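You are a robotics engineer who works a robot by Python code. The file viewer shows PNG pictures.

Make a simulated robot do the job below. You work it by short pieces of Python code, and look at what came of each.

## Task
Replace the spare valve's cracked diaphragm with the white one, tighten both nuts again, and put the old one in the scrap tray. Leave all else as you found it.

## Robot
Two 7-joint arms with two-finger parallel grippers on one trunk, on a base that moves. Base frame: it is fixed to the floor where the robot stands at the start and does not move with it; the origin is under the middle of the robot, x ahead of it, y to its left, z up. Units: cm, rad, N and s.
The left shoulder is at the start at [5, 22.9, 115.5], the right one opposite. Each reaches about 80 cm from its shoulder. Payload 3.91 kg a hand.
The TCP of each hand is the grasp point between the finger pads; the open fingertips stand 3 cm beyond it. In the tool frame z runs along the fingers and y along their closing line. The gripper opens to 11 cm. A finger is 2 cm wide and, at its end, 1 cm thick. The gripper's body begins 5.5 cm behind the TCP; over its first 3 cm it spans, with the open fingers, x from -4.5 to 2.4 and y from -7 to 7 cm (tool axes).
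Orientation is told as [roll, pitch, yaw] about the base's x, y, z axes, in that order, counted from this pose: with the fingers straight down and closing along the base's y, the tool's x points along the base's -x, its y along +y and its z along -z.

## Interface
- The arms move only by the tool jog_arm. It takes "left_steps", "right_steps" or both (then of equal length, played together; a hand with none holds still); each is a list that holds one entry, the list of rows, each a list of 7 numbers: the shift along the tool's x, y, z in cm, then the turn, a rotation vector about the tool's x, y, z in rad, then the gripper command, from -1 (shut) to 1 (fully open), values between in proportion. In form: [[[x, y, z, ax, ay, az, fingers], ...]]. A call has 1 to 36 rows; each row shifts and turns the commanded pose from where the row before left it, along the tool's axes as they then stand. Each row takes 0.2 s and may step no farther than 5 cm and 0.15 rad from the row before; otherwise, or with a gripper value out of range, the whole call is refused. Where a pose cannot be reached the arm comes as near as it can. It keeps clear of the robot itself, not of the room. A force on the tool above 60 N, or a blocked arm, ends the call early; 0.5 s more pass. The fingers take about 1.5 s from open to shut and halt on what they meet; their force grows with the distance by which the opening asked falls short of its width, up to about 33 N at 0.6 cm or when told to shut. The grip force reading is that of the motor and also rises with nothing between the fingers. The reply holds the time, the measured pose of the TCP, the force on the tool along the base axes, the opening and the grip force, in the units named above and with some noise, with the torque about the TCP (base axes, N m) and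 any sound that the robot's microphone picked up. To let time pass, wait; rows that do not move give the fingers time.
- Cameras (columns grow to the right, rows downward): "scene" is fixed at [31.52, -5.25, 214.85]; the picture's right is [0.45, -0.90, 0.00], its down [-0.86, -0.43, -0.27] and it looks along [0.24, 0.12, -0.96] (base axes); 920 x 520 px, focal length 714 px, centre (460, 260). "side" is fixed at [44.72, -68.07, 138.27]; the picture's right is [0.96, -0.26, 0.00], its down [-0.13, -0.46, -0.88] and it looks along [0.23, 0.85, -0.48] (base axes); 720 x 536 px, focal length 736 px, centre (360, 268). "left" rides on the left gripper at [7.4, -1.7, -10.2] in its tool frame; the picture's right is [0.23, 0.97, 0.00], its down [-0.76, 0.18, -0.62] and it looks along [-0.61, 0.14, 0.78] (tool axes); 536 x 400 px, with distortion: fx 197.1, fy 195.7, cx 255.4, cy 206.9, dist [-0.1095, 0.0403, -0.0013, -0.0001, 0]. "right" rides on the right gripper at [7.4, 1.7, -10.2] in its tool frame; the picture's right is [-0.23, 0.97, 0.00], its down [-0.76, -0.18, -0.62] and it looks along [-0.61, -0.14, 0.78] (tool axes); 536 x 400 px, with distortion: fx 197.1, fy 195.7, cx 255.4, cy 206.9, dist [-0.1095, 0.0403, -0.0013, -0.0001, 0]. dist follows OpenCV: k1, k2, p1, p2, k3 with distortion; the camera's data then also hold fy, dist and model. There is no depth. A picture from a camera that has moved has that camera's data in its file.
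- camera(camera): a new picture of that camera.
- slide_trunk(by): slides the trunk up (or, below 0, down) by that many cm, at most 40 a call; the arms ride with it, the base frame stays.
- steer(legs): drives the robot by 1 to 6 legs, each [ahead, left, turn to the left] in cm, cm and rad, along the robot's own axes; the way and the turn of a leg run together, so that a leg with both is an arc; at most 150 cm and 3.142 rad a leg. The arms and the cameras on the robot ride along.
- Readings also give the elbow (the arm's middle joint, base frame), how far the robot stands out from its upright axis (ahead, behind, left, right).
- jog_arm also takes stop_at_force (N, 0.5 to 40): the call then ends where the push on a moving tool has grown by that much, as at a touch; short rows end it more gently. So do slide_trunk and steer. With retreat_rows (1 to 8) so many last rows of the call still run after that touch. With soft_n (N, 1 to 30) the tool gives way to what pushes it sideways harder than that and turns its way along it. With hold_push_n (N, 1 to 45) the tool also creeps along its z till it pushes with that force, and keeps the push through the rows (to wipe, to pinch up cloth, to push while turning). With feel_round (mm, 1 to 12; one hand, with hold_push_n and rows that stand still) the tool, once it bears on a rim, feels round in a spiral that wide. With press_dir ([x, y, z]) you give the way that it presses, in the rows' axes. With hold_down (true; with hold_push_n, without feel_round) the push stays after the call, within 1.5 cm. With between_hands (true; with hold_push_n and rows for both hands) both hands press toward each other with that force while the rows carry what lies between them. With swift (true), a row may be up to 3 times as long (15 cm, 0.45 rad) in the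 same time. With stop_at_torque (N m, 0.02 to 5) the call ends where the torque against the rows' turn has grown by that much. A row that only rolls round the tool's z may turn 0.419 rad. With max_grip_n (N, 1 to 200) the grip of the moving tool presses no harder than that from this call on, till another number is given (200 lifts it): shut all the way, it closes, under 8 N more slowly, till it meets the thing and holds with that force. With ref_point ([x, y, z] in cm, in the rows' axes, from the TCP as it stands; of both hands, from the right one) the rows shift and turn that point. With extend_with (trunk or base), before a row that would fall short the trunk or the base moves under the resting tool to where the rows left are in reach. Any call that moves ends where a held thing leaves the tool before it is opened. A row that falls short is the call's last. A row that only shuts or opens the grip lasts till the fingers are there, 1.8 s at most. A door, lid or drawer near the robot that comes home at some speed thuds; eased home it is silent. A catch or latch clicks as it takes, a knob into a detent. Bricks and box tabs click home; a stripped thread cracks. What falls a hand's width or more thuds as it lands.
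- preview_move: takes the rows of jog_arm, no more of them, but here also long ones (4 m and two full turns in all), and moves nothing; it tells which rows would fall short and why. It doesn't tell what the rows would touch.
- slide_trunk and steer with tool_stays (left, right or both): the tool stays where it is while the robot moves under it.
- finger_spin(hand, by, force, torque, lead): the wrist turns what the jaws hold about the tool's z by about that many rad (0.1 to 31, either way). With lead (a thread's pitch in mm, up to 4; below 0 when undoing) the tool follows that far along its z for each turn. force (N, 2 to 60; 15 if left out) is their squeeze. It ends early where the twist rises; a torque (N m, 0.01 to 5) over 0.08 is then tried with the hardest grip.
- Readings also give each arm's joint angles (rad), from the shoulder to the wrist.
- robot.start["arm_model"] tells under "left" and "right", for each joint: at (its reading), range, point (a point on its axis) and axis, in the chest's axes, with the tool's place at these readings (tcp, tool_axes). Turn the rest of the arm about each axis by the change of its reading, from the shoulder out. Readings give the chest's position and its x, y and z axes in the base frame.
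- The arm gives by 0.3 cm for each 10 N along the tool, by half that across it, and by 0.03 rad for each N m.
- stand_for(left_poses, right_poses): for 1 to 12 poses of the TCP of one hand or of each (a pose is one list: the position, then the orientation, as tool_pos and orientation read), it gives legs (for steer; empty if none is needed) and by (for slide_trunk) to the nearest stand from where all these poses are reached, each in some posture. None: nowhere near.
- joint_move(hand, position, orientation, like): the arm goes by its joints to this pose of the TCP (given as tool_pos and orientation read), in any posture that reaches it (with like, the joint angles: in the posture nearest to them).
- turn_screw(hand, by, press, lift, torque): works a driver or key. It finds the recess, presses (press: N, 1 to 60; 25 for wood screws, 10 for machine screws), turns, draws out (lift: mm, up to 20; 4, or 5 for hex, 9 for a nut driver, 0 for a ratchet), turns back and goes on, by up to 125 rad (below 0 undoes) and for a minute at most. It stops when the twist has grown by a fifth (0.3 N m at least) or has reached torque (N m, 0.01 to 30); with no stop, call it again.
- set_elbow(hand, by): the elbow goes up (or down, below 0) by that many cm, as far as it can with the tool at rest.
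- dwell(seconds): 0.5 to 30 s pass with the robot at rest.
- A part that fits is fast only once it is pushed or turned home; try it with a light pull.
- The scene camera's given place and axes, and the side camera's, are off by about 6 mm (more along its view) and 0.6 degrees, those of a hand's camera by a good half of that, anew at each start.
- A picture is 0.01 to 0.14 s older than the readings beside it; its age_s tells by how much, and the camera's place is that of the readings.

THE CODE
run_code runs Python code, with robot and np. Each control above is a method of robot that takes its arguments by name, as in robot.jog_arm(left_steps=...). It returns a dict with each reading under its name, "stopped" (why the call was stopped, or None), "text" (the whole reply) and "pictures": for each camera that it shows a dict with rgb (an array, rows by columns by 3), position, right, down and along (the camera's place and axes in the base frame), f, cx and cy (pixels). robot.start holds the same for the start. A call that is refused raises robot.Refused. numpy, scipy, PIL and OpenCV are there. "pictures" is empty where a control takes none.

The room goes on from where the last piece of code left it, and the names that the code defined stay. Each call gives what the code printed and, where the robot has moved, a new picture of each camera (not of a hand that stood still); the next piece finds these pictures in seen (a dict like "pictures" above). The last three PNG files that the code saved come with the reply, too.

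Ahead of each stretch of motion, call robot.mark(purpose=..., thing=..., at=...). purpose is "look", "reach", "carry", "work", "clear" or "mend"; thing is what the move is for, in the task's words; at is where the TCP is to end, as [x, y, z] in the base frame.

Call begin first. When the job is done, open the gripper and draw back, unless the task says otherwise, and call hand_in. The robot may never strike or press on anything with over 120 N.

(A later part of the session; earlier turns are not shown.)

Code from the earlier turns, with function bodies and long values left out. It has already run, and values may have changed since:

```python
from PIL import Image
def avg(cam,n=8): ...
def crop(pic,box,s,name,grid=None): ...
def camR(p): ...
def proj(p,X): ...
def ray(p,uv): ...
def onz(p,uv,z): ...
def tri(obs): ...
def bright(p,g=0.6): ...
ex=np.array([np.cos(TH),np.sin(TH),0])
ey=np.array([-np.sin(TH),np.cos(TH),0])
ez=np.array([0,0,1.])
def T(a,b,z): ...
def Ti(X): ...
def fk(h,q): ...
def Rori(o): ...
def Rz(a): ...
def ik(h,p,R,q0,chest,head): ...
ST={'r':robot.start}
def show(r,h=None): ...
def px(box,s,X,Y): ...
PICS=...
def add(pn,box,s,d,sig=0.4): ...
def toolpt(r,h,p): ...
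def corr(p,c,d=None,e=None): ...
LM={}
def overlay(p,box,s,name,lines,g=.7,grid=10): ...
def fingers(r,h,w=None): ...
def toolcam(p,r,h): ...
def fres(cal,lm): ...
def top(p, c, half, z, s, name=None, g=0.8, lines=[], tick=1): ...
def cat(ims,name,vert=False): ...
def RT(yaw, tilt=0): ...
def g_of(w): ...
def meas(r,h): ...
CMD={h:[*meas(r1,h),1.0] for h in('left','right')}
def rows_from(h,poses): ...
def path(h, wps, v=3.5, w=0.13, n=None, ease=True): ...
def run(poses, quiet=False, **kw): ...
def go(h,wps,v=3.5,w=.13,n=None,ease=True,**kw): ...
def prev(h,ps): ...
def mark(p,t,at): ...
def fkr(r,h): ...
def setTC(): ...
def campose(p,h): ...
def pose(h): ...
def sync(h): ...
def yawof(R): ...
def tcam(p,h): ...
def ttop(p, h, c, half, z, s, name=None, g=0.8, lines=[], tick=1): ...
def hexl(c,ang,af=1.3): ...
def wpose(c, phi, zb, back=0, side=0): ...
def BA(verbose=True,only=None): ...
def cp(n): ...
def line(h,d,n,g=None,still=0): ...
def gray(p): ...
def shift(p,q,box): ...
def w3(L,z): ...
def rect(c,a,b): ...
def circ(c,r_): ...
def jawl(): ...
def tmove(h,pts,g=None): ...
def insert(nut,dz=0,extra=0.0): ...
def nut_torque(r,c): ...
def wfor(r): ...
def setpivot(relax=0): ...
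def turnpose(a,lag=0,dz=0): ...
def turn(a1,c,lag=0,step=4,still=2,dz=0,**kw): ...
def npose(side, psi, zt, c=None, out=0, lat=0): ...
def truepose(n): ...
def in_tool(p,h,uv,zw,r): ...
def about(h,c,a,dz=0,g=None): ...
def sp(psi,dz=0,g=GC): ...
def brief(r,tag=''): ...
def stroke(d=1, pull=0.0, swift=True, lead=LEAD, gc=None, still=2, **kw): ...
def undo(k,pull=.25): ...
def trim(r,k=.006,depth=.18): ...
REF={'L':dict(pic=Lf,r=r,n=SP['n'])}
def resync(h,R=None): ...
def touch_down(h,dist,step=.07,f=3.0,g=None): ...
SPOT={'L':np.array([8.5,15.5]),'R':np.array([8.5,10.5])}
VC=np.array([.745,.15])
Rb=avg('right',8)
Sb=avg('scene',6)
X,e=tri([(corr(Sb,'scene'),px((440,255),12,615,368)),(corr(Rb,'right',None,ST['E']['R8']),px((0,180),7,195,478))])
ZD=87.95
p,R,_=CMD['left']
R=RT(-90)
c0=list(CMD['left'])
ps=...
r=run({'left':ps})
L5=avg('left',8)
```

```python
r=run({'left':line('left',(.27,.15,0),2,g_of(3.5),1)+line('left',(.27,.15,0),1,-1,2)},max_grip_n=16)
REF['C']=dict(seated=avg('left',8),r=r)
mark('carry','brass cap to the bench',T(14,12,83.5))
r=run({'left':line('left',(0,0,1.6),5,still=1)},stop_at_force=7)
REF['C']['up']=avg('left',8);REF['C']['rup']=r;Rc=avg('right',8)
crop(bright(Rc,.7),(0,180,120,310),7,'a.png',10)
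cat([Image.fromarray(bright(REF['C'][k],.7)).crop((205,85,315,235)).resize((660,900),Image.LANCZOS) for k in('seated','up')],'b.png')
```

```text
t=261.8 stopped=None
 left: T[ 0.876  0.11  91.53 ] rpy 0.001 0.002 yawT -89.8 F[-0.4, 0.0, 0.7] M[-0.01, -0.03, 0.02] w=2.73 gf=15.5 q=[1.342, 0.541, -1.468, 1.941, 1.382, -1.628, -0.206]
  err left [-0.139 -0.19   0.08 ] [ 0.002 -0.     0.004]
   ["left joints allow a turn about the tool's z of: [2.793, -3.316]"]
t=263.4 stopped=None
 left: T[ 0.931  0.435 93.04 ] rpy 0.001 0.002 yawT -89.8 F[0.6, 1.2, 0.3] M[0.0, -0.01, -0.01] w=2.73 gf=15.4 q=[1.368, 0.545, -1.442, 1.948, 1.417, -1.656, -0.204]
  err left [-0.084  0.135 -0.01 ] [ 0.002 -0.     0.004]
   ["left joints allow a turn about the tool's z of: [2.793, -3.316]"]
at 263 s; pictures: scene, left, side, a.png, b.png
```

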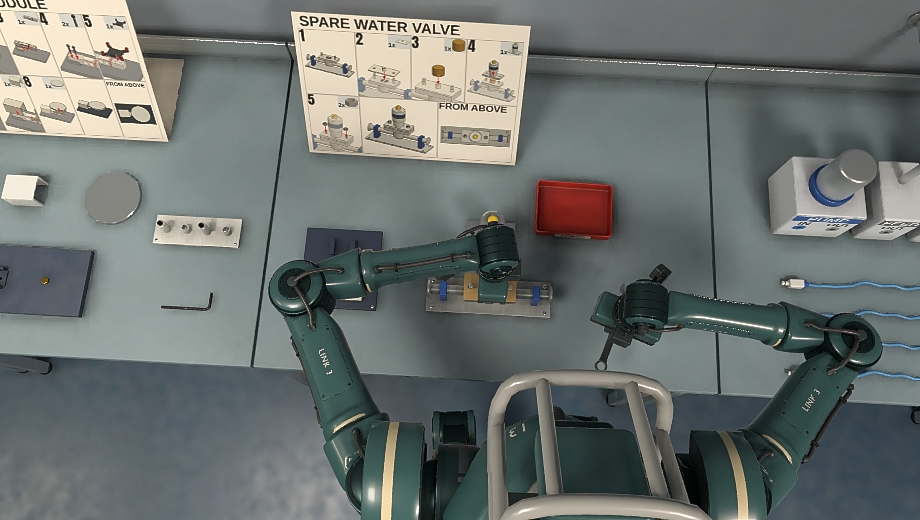

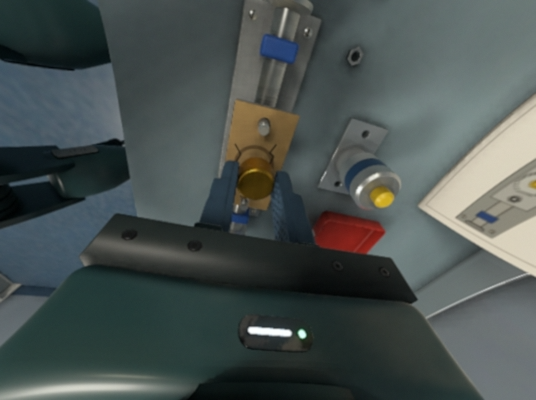

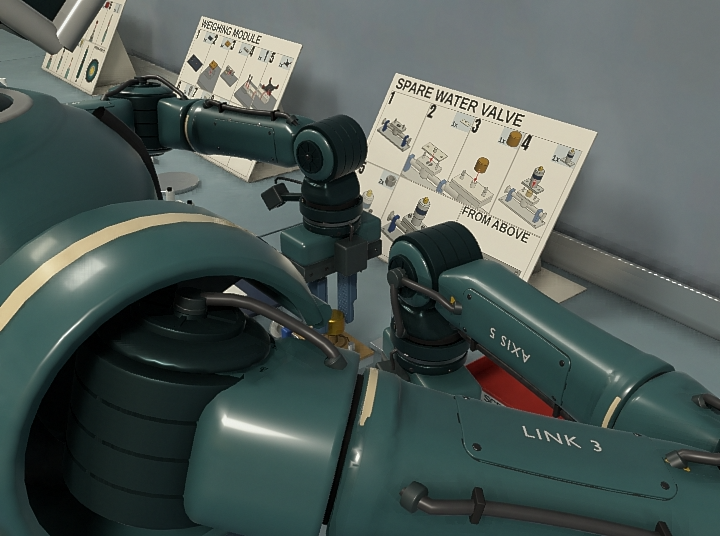

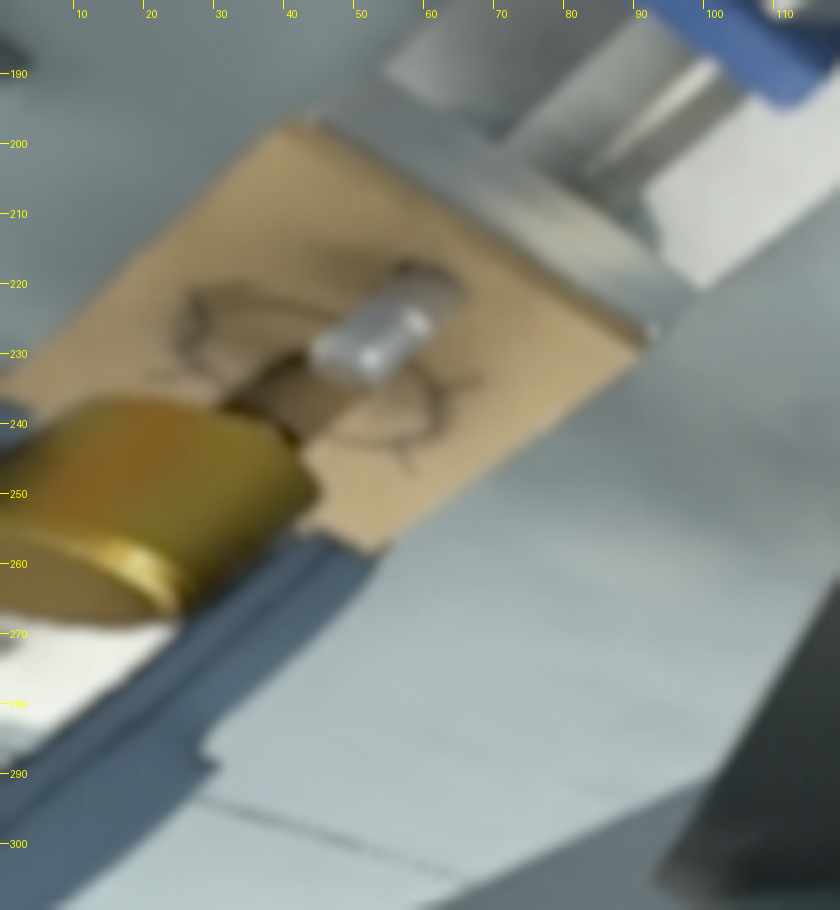

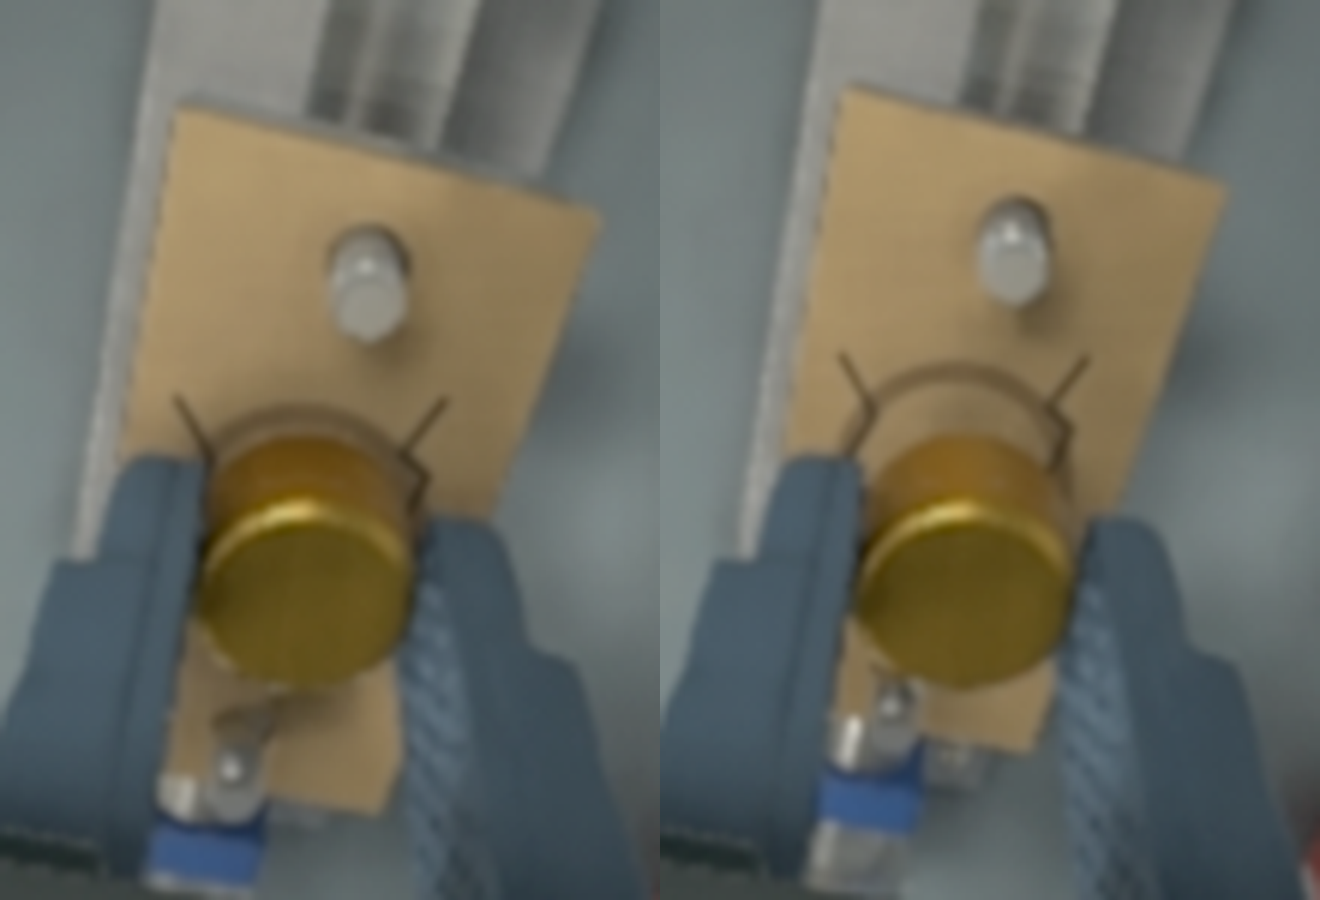

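```python
SPOT['C']=np.array([14.5,12.5])
p=CMD['left'][0]
ps=path('left',[(p+.9*ez+.3*ex,RT(-90),-1),(T(7,6.5,94.2),None,-1),(T(13.8,12.1,89),None,-1),(T(*SPOT['C'],84.1),None,-1)],v=2.4)
r=run({'left':ps})
r=touch_down('left',1.0,.11,3.5)
REF['C']['table']=avg('left',8);REF['C']['rt']=r
Rb=avg('right',8);Sb=avg('scene',6)
crop(bright(Rb,.7),(0,180,120,310),7,'a.png',10);crop(Sb,(440,255,540,320),12,'b.png',10)
```

```text
t=266.4 stopped=None
 left: T[14.414 12.51  84.13 ] rpy -0.001 0.003 yawT -90.0 F[-0.9, 0.2, -0.7] M[0.02, 0.01, 0.02] w=2.73 gf=15.5 q=[1.272, 0.618, -1.489, 1.381, 1.347, -1.435, -0.824]
  err left [-0.086  0.01   0.03 ] [0.002 0.002 0.001]
   ["left joints allow a turn about the tool's z of: [2.094, -3.84]"]
t=268.8 stopped=stopped in row 9 (left hand): the force on the tool changed by as much as was asked; the commanded pose now lies on the row's line, as far along as the tool got
 left: T[14.484 12.545 83.54 ] rpy -0.001 0.001 yawT -89.9 F[0.6, -0.4, 1.0] M[0.01, 0.02, 0.02] w=2.73 gf=15.2 q=[1.262, 0.611, -1.491, 1.367, 1.342, -1.426, -0.829]
  err left [-0.016  0.045  0.44 ] [0.001 0.001 0.002]
   ["left joints allow a turn about the tool's z of: [2.094, -3.84]", "stopped in row 9 (left hand): the force on the tool changed by as much as was asked; the commanded pose now lies on the row's line, as far along as the tool got"]
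at 269 s; pictures: scene, left, side, a.png, b.png
```

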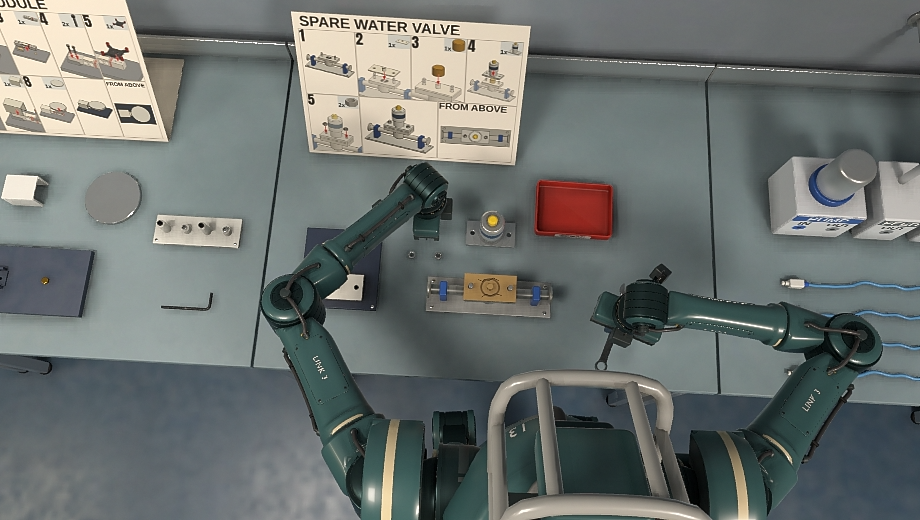

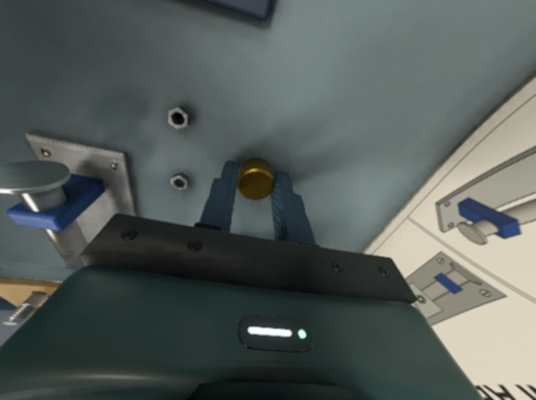

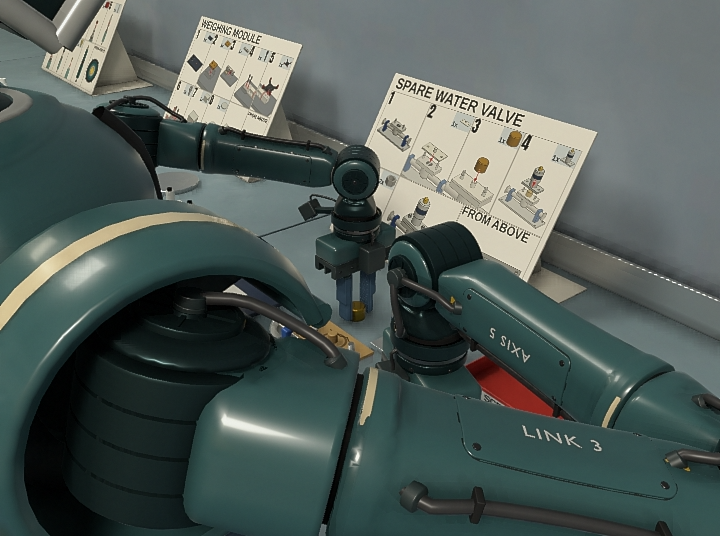

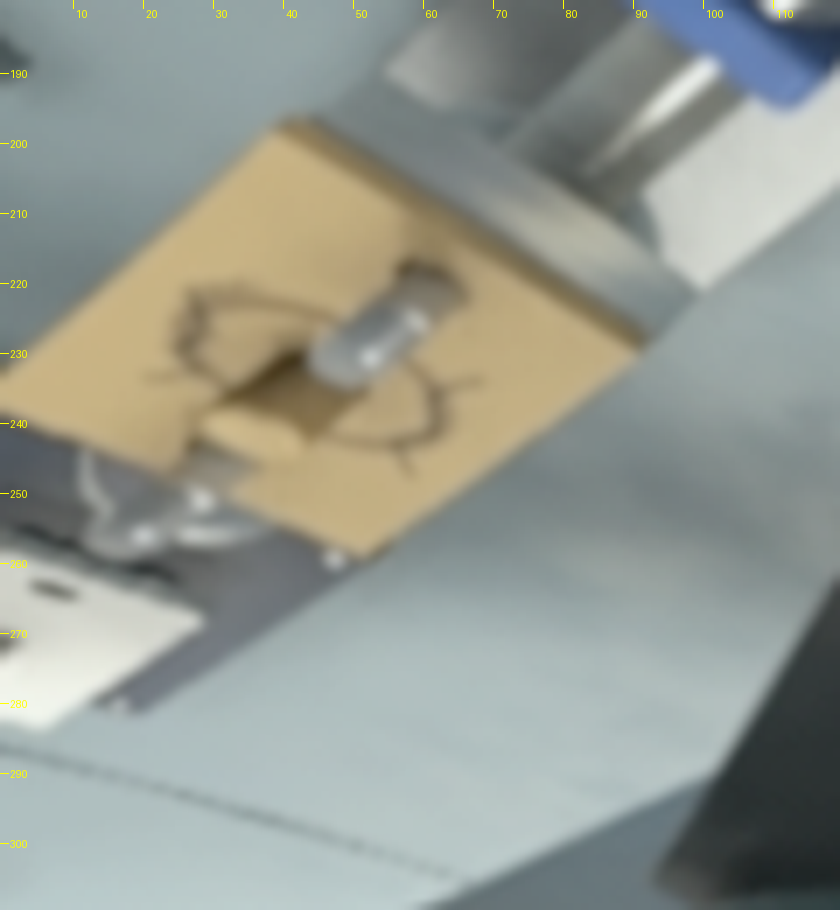

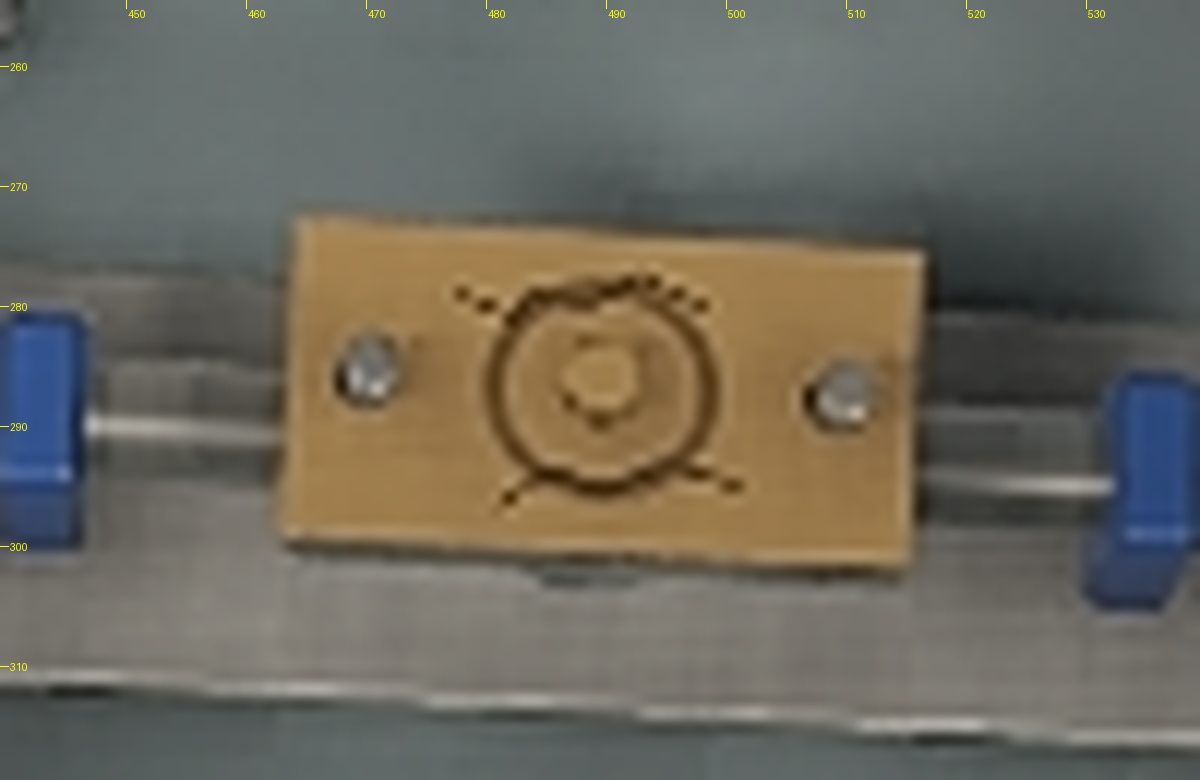

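```python
ZD=87.98
mark('reach','cracked diaphragm',T(.76,.2,ZD+3.25))
p,R,_=CMD['left'];R=RT(-90);CMD['left'][1]=R
ps=[(p,R,g_of(4.2))]
c0=list(CMD['left']);CMD['left']=list(ps[-1])
ps+=path('left',[(p+3*ez,R,None),(T(9.5,8,93),R,g_of(3.2)),(T(2,1,93.8),R,g_of(2.8)),(T(.8,.2,92.8),R,g_of(2.6)),(T(.8,.2,ZD+3.35),R,g_of(2.6))],v=2.4)
CMD['left']=c0
r=run({'left':ps+[ps[-1]]});print(Ti(pose('left')[0]))
L6=avg('left',8);PICS['L6']=(L6,'left');zt=r['left_tool_pos'][2]
cat([ttop(L6,'left',(0,0),(3,3),zt-ZD-1.1,120,lines=[circ((0,0),.57)]),ttop(L6,'left',(3.0,0),(3,3),zt-ZD,120,lines=[circ((3.55,0),.5),rect((0,0),4.8,2.5)])],'a.png')
```

```text
t=272.5 stopped=None
 left: T[ 0.905  0.326 91.35 ] rpy -0.001 0.003 yawT -89.9 F[-0.5, 0.4, 0.3] M[0.02, -0.01, -0.01] w=2.63 gf=0.0 q=[1.33, 0.541, -1.459, 1.946, 1.372, -1.635, -0.202]
  err left [0.105 0.126 0.02 ] [0.002 0.002 0.002]
   ["left joints allow a turn about the tool's z of: [2.793, -3.316]"]
[ 0.731  0.281 91.408]
at 272 s; pictures: scene, left, side, a.png
```

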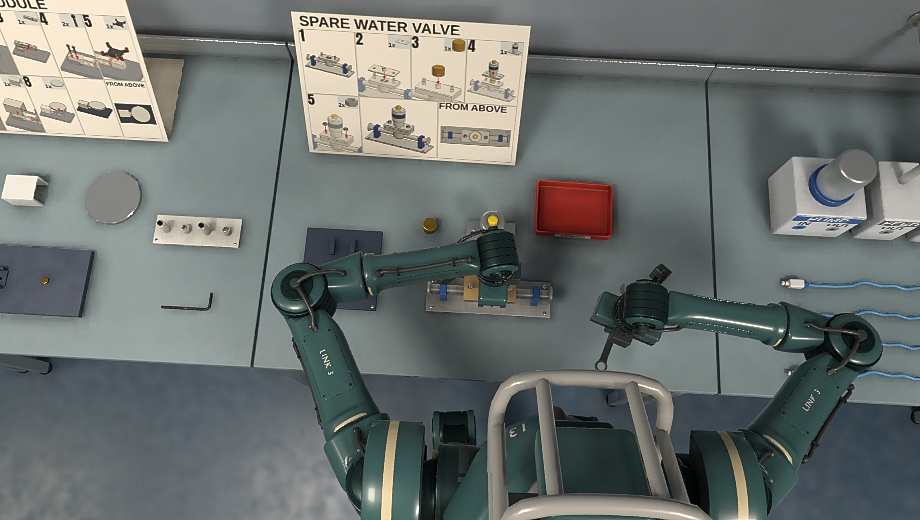

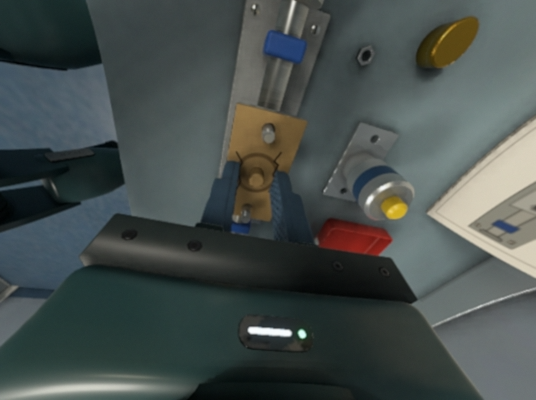

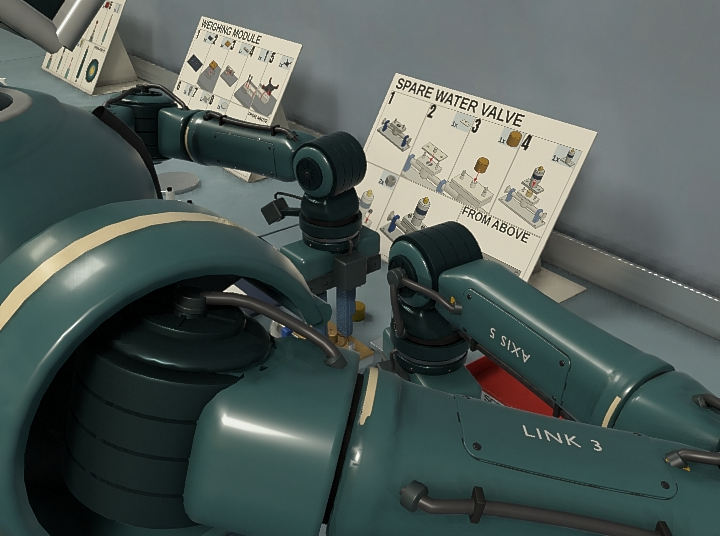

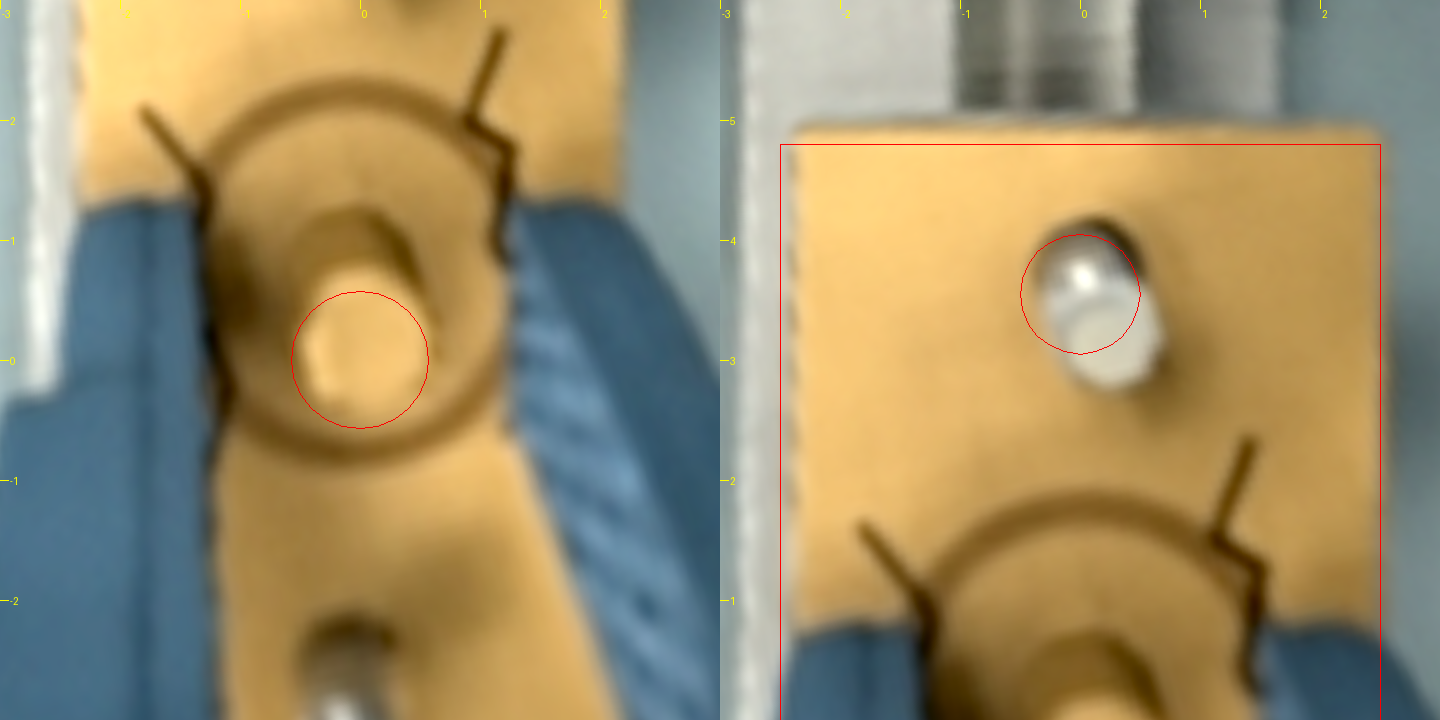

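```python
r=run({'left':line('left',(.04,.04,-.12),1,g_of(2.0),1)+line('left',(.04,.04,-.12),1,-1,2)},max_grip_n=16)
REF['D']=dict(seated=avg('left',8),r=r)
mark('carry','cracked diaphragm to the scrap tray',T(18,-15,84))
r=run({'left':line('left',(0,0,2.3),7,still=1)},stop_at_force=6)
REF['D']['up']=avg('left',8);REF['D']['rup']=r;Rc=avg('right',8);REF['D']['Rup']=Rc
crop(bright(Rc,.7),(0,180,120,310),7,'a.png',10)
cat([Image.fromarray(bright(REF['D'][k],.7)).crop((205,85,315,235)).resize((660,900),Image.LANCZOS) for k in('seated','up')],'b.png')
top(corr(Sb,'scene'),(18.5,-16),(8,10),82,50,'c.png')
```

```text
t=273.9 stopped=None
 left: T[ 0.818  0.277 91.31 ] rpy -0.001 0.003 yawT -89.9 F[0.1, 0.7, 0.1] M[-0.02, 0.01, 0.02] w=1.08 gf=15.0 q=[1.328, 0.541, -1.459, 1.946, 1.37, -1.634, -0.202]
  err left [-0.022  0.037  0.1  ] [0.002 0.002 0.002]
   ["left joints allow a turn about the tool's z of: [2.793, -3.316]"]
t=275.8 stopped=None
 left: T[ 0.656  0.38  93.68 ] rpy -0.001 0.001 yawT -89.8 F[0.3, 0.4, -0.7] M[0.0, 0.01, -0.02] w=1.08 gf=14.7 q=[1.386, 0.543, -1.447, 1.958, 1.433, -1.658, -0.19]
  err left [-0.184  0.14   0.17 ] [0.001 0.001 0.004]
   ["left joints allow a turn about the tool's z of: [2.793, -3.316]"]
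at 276 s; pictures: scene, left, side, a.png, b.png, c.png
```

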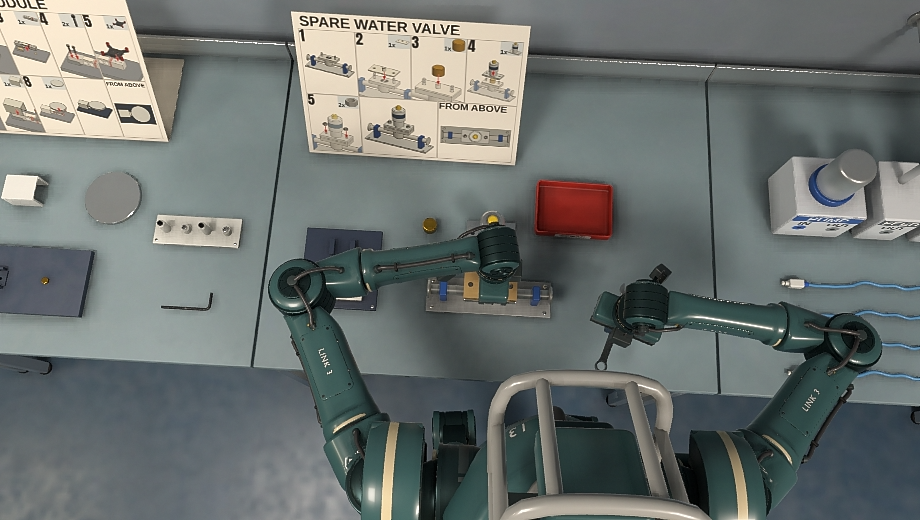

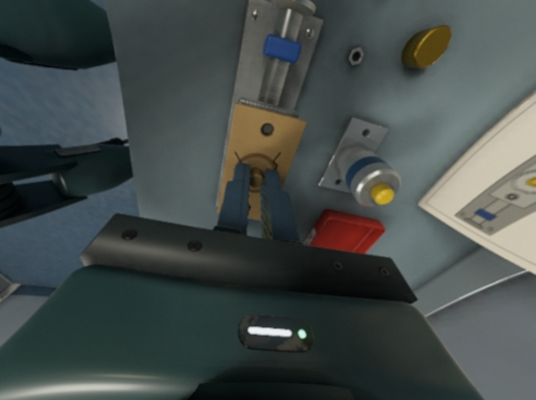

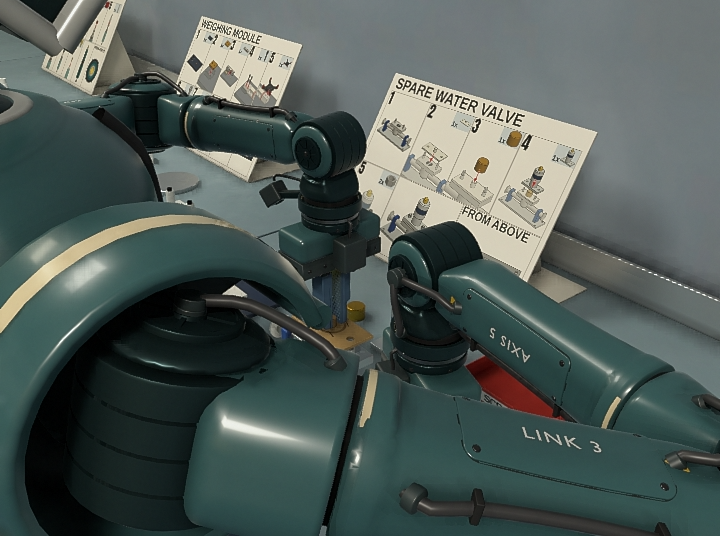

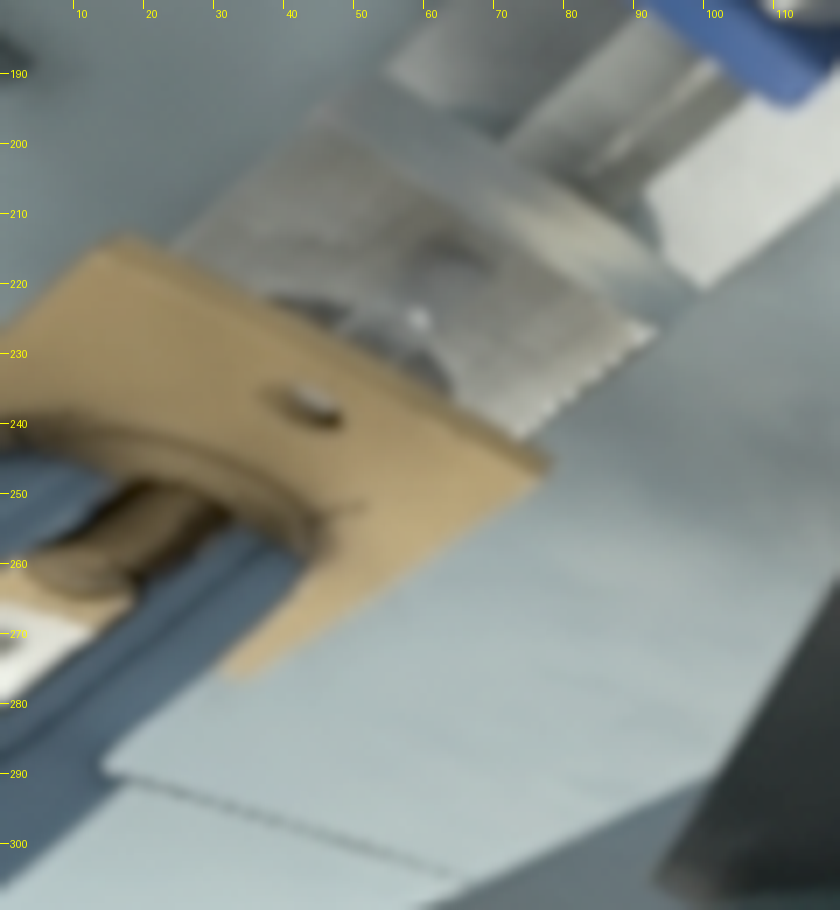

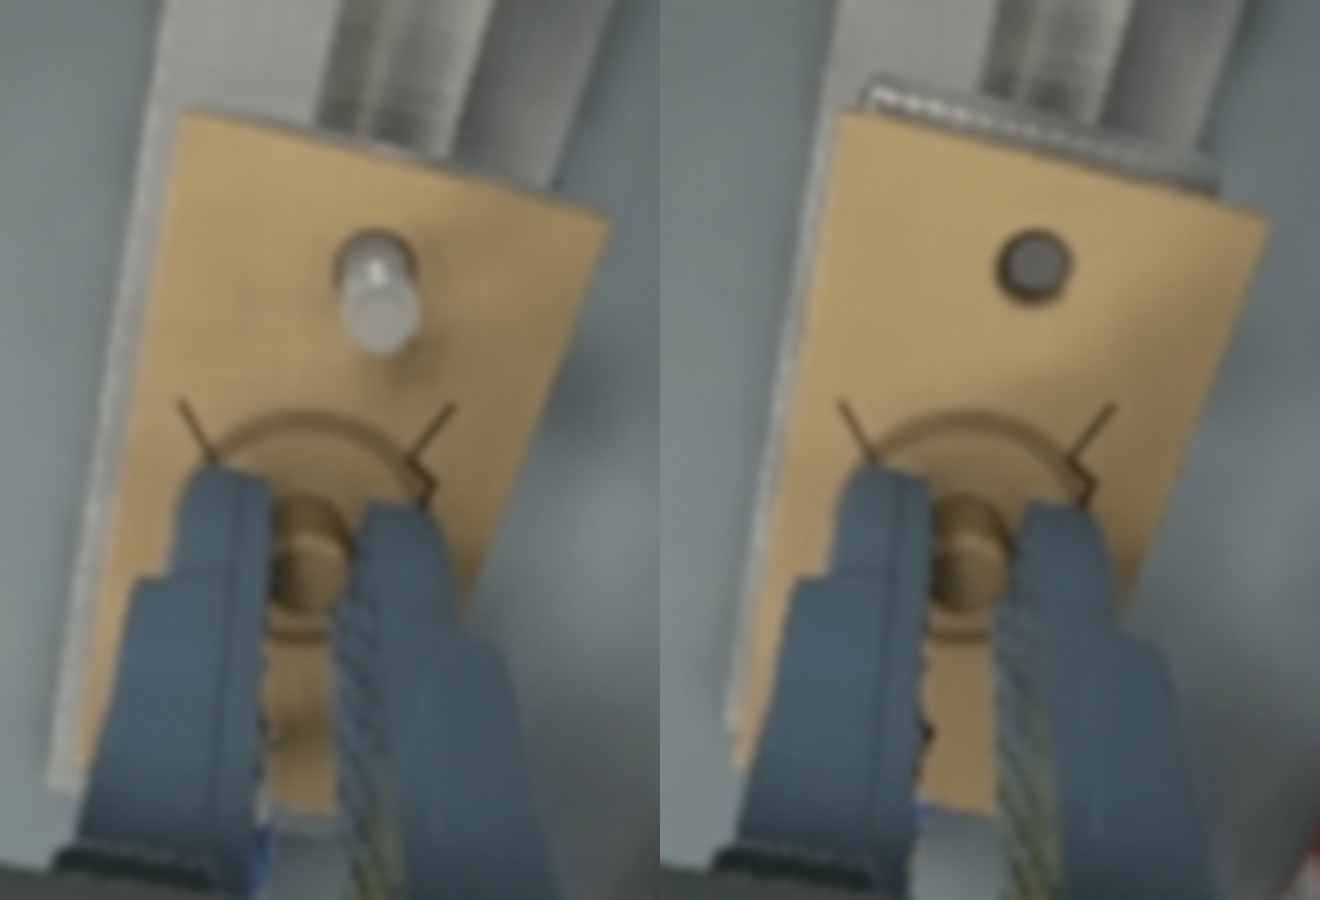

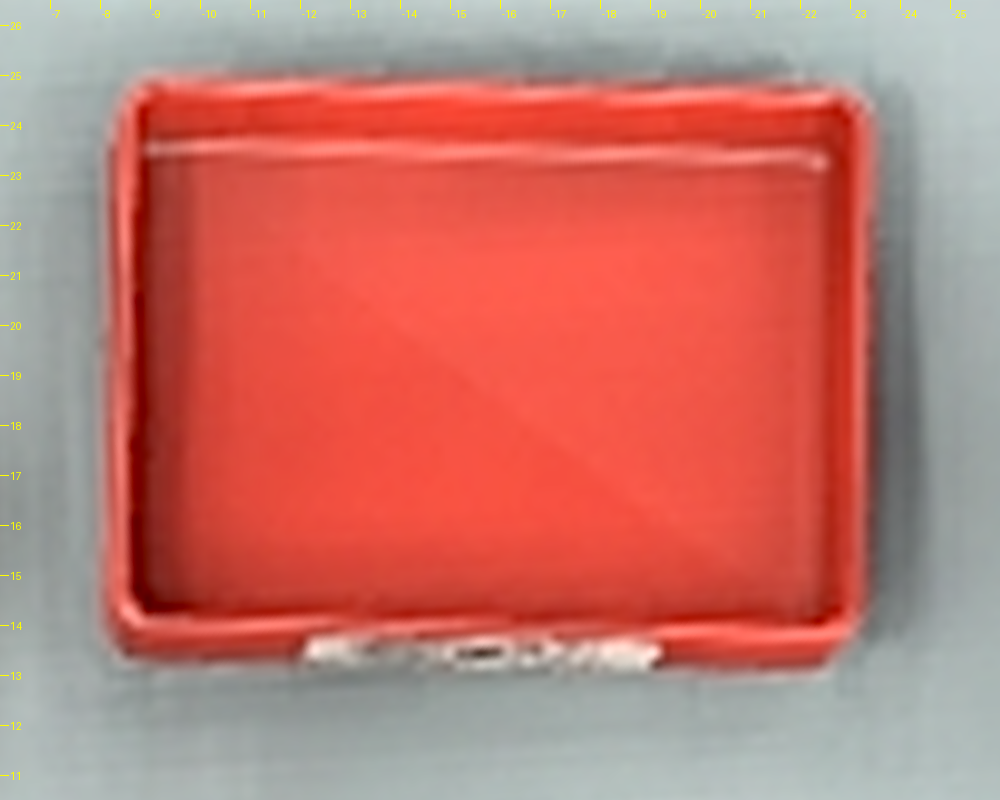

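```python
p=CMD['left'][0];TR=(18.4,-15.2)
ps=path('left',[(p+1.3*ez+.4*ex-.3*ey,RT(-90),-1),(T(9.5,-8,95.3),None,-1),(T(17.6,-14.7,90),None,-1),(T(*TR,84.6),None,-1)],v=2.6)
t=robot.preview_move(left_steps=[rows_from('left',ps+[(T(*TR,83.5),RT(-90),-1)])])['text'];print(t)
if 'every row is in reach' in t:
    r=run({'left':ps})
    r=touch_down('left',1.3,.13,3.5)
Rb=avg('right',8);Sb2=avg('scene',6);crop(Sb2,(440,255,540,320),12,'b.png',10)
```

```text
every row is in reach
t=279.2 stopped=None
 left: T[ 18.424 -15.208  84.73 ] rpy -0.001 0.001 yawT -89.9 F[-0.1, 0.1, -1.0] M[0.02, -0.02, 0.0] w=1.08 gf=14.9 q=[1.339, -0.426, -1.463, 0.208, 1.325, -1.407, -0.948]
  err left [ 0.024 -0.008  0.13 ] [0.001 0.001 0.002]
   ["left joints allow a turn about the tool's z of: [1.92, -3.84]"]
t=281.1 stopped=stopped in row 7 (left hand): the force on the tool changed by as much as was asked; the commanded pose now lies on the row's line, as far along as the tool got
 left: T[ 18.388 -15.29   84.08 ] rpy 0.001 0.003 yawT -89.9 F[0.0, 0.4, 0.1] M[0.0, 0.0, 0.01] w=1.08 gf=14.8 q=[1.326, -0.403, -1.466, 0.253, 1.316, -1.405, -0.923]
  err left [-0.012 -0.09   0.78 ] [0.003 0.    0.002]
   ["left joints allow a turn about the tool's z of: [2.094, -3.84]", "stopped in row 7 (left hand): the force on the tool changed by as much as was asked; the commanded pose now lies on the row's line, as far along as the tool got"]
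at 281 s; pictures: scene, left, side, b.png
```

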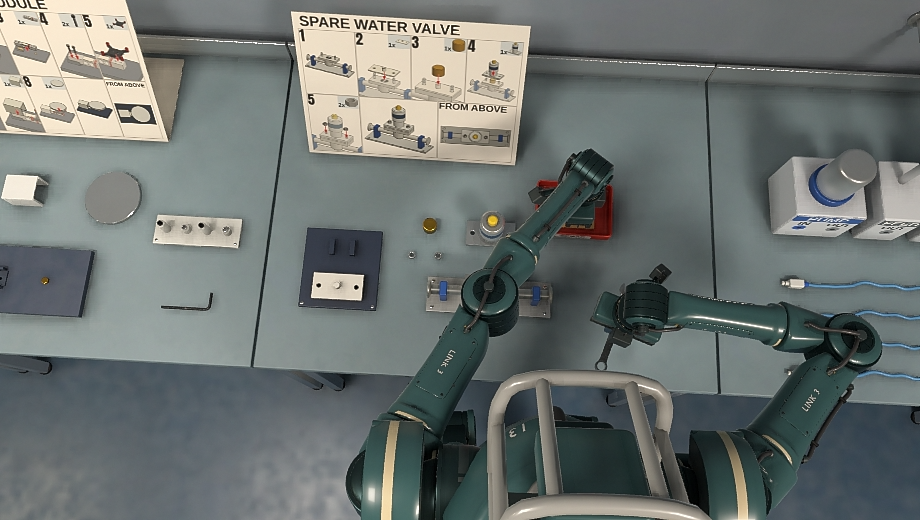

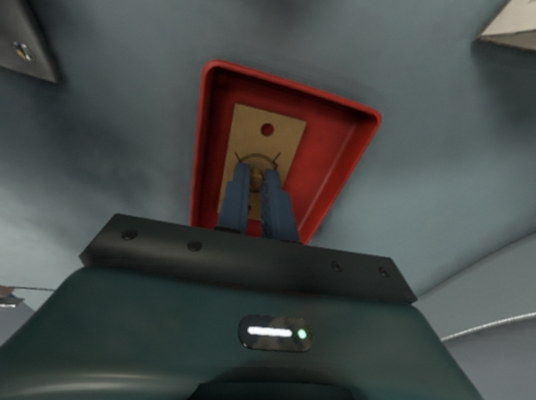

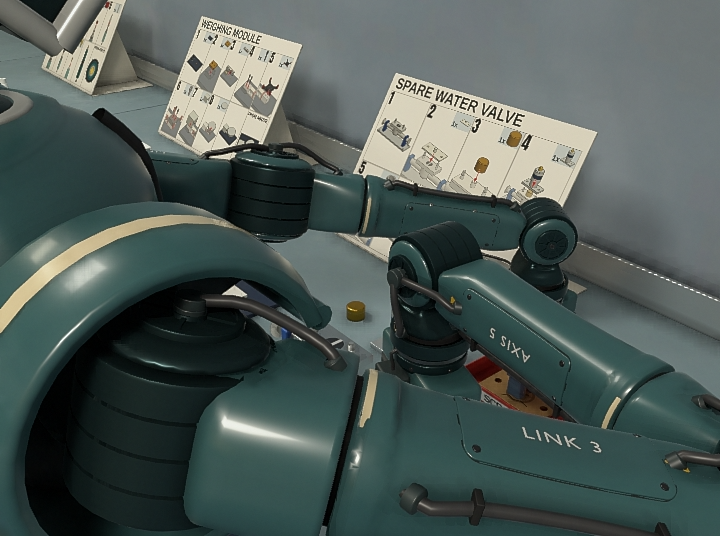

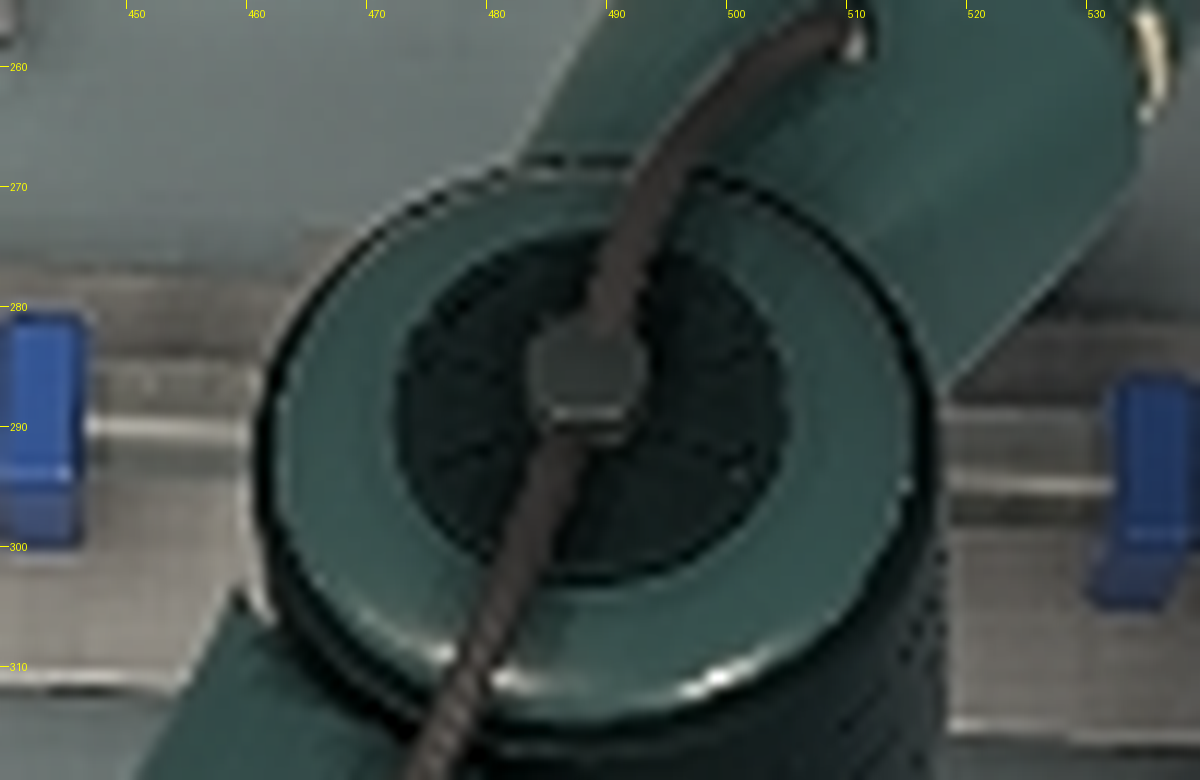

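```python
print({k:Ti(LM[k]) for k in('dst','dh1','dh2','dNL','dNR','dFL','dFR')})
DW=Ti((LM['dh1']+LM['dh2'])/2);ZW=82.3
mark('reach','white diaphragm',T(DW[0],DW[1],ZW+3.3))
p,R,_=CMD['left'];R=RT(-90);CMD['left'][1]=R
ps=[(p,R,g_of(2.6))]
c0=list(CMD['left']);CMD['left']=list(ps[-1])
ps+=path('left',[(p+4*ez-.2*ex,R,None),(T(13.5,-9,95),R,None),(T(6,12,95.5),R,None),(T(1.2,27.6,90.5),R,None),(T(DW[0],DW[1],ZW+3.55),R,None)],v=3.5)
CMD['left']=c0
r=run({'left':ps+[ps[-1]]});print(Ti(pose('left')[0]))
L7=avg('left',8);PICS['L7']=(L7,'left');zt=r['left_tool_pos'][2]
cat([ttop(L7,'left',(0,0),(3,3),zt-ZW-1.1,120,lines=[circ((0,0),.57)]),ttop(L7,'left',(3.0,0),(3,3),zt-ZW,120,lines=[circ((3.55,0),.5),rect((0,0),4.8,2.5)])],'a.png')
Sb2=avg('scene',6);crop(Sb2,(440,255,540,320),12,'b.png',10)
```

```text
{'dst': array([ 0.737, 29.098, 83.427]), 'dh1': array([ 0.727, 25.537, 82.29 ]), 'dh2': array([ 0.721, 32.729, 82.27 ]), 'dNL': array([-1.798, 34.012, 82.249]), 'dNR': array([-1.78 , 24.254, 82.311]), 'dFL': array([ 3.32 , 34.011, 82.286]), 'dFR': array([ 3.283, 24.245, 82.372])}
t=286.0 stopped=None
 left: T[ 0.515 29.272 85.91 ] rpy -0.001 0.000 yawT -89.9 F[-0.1, 0.2, -0.4] M[0.0, -0.02, 0.0] w=2.59 gf=0.0 q=[1.096, 1.295, -1.351, 1.894, 1.372, -1.386, -0.988]
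  err left [-0.209  0.139  0.06 ] [-0.     0.001  0.002]
   ["left joints allow a turn about the tool's z of: [1.92, -4.014]"]
[ 0.548 29.419 85.742]
at 286 s; pictures: scene, left, side, a.png, b.png
```

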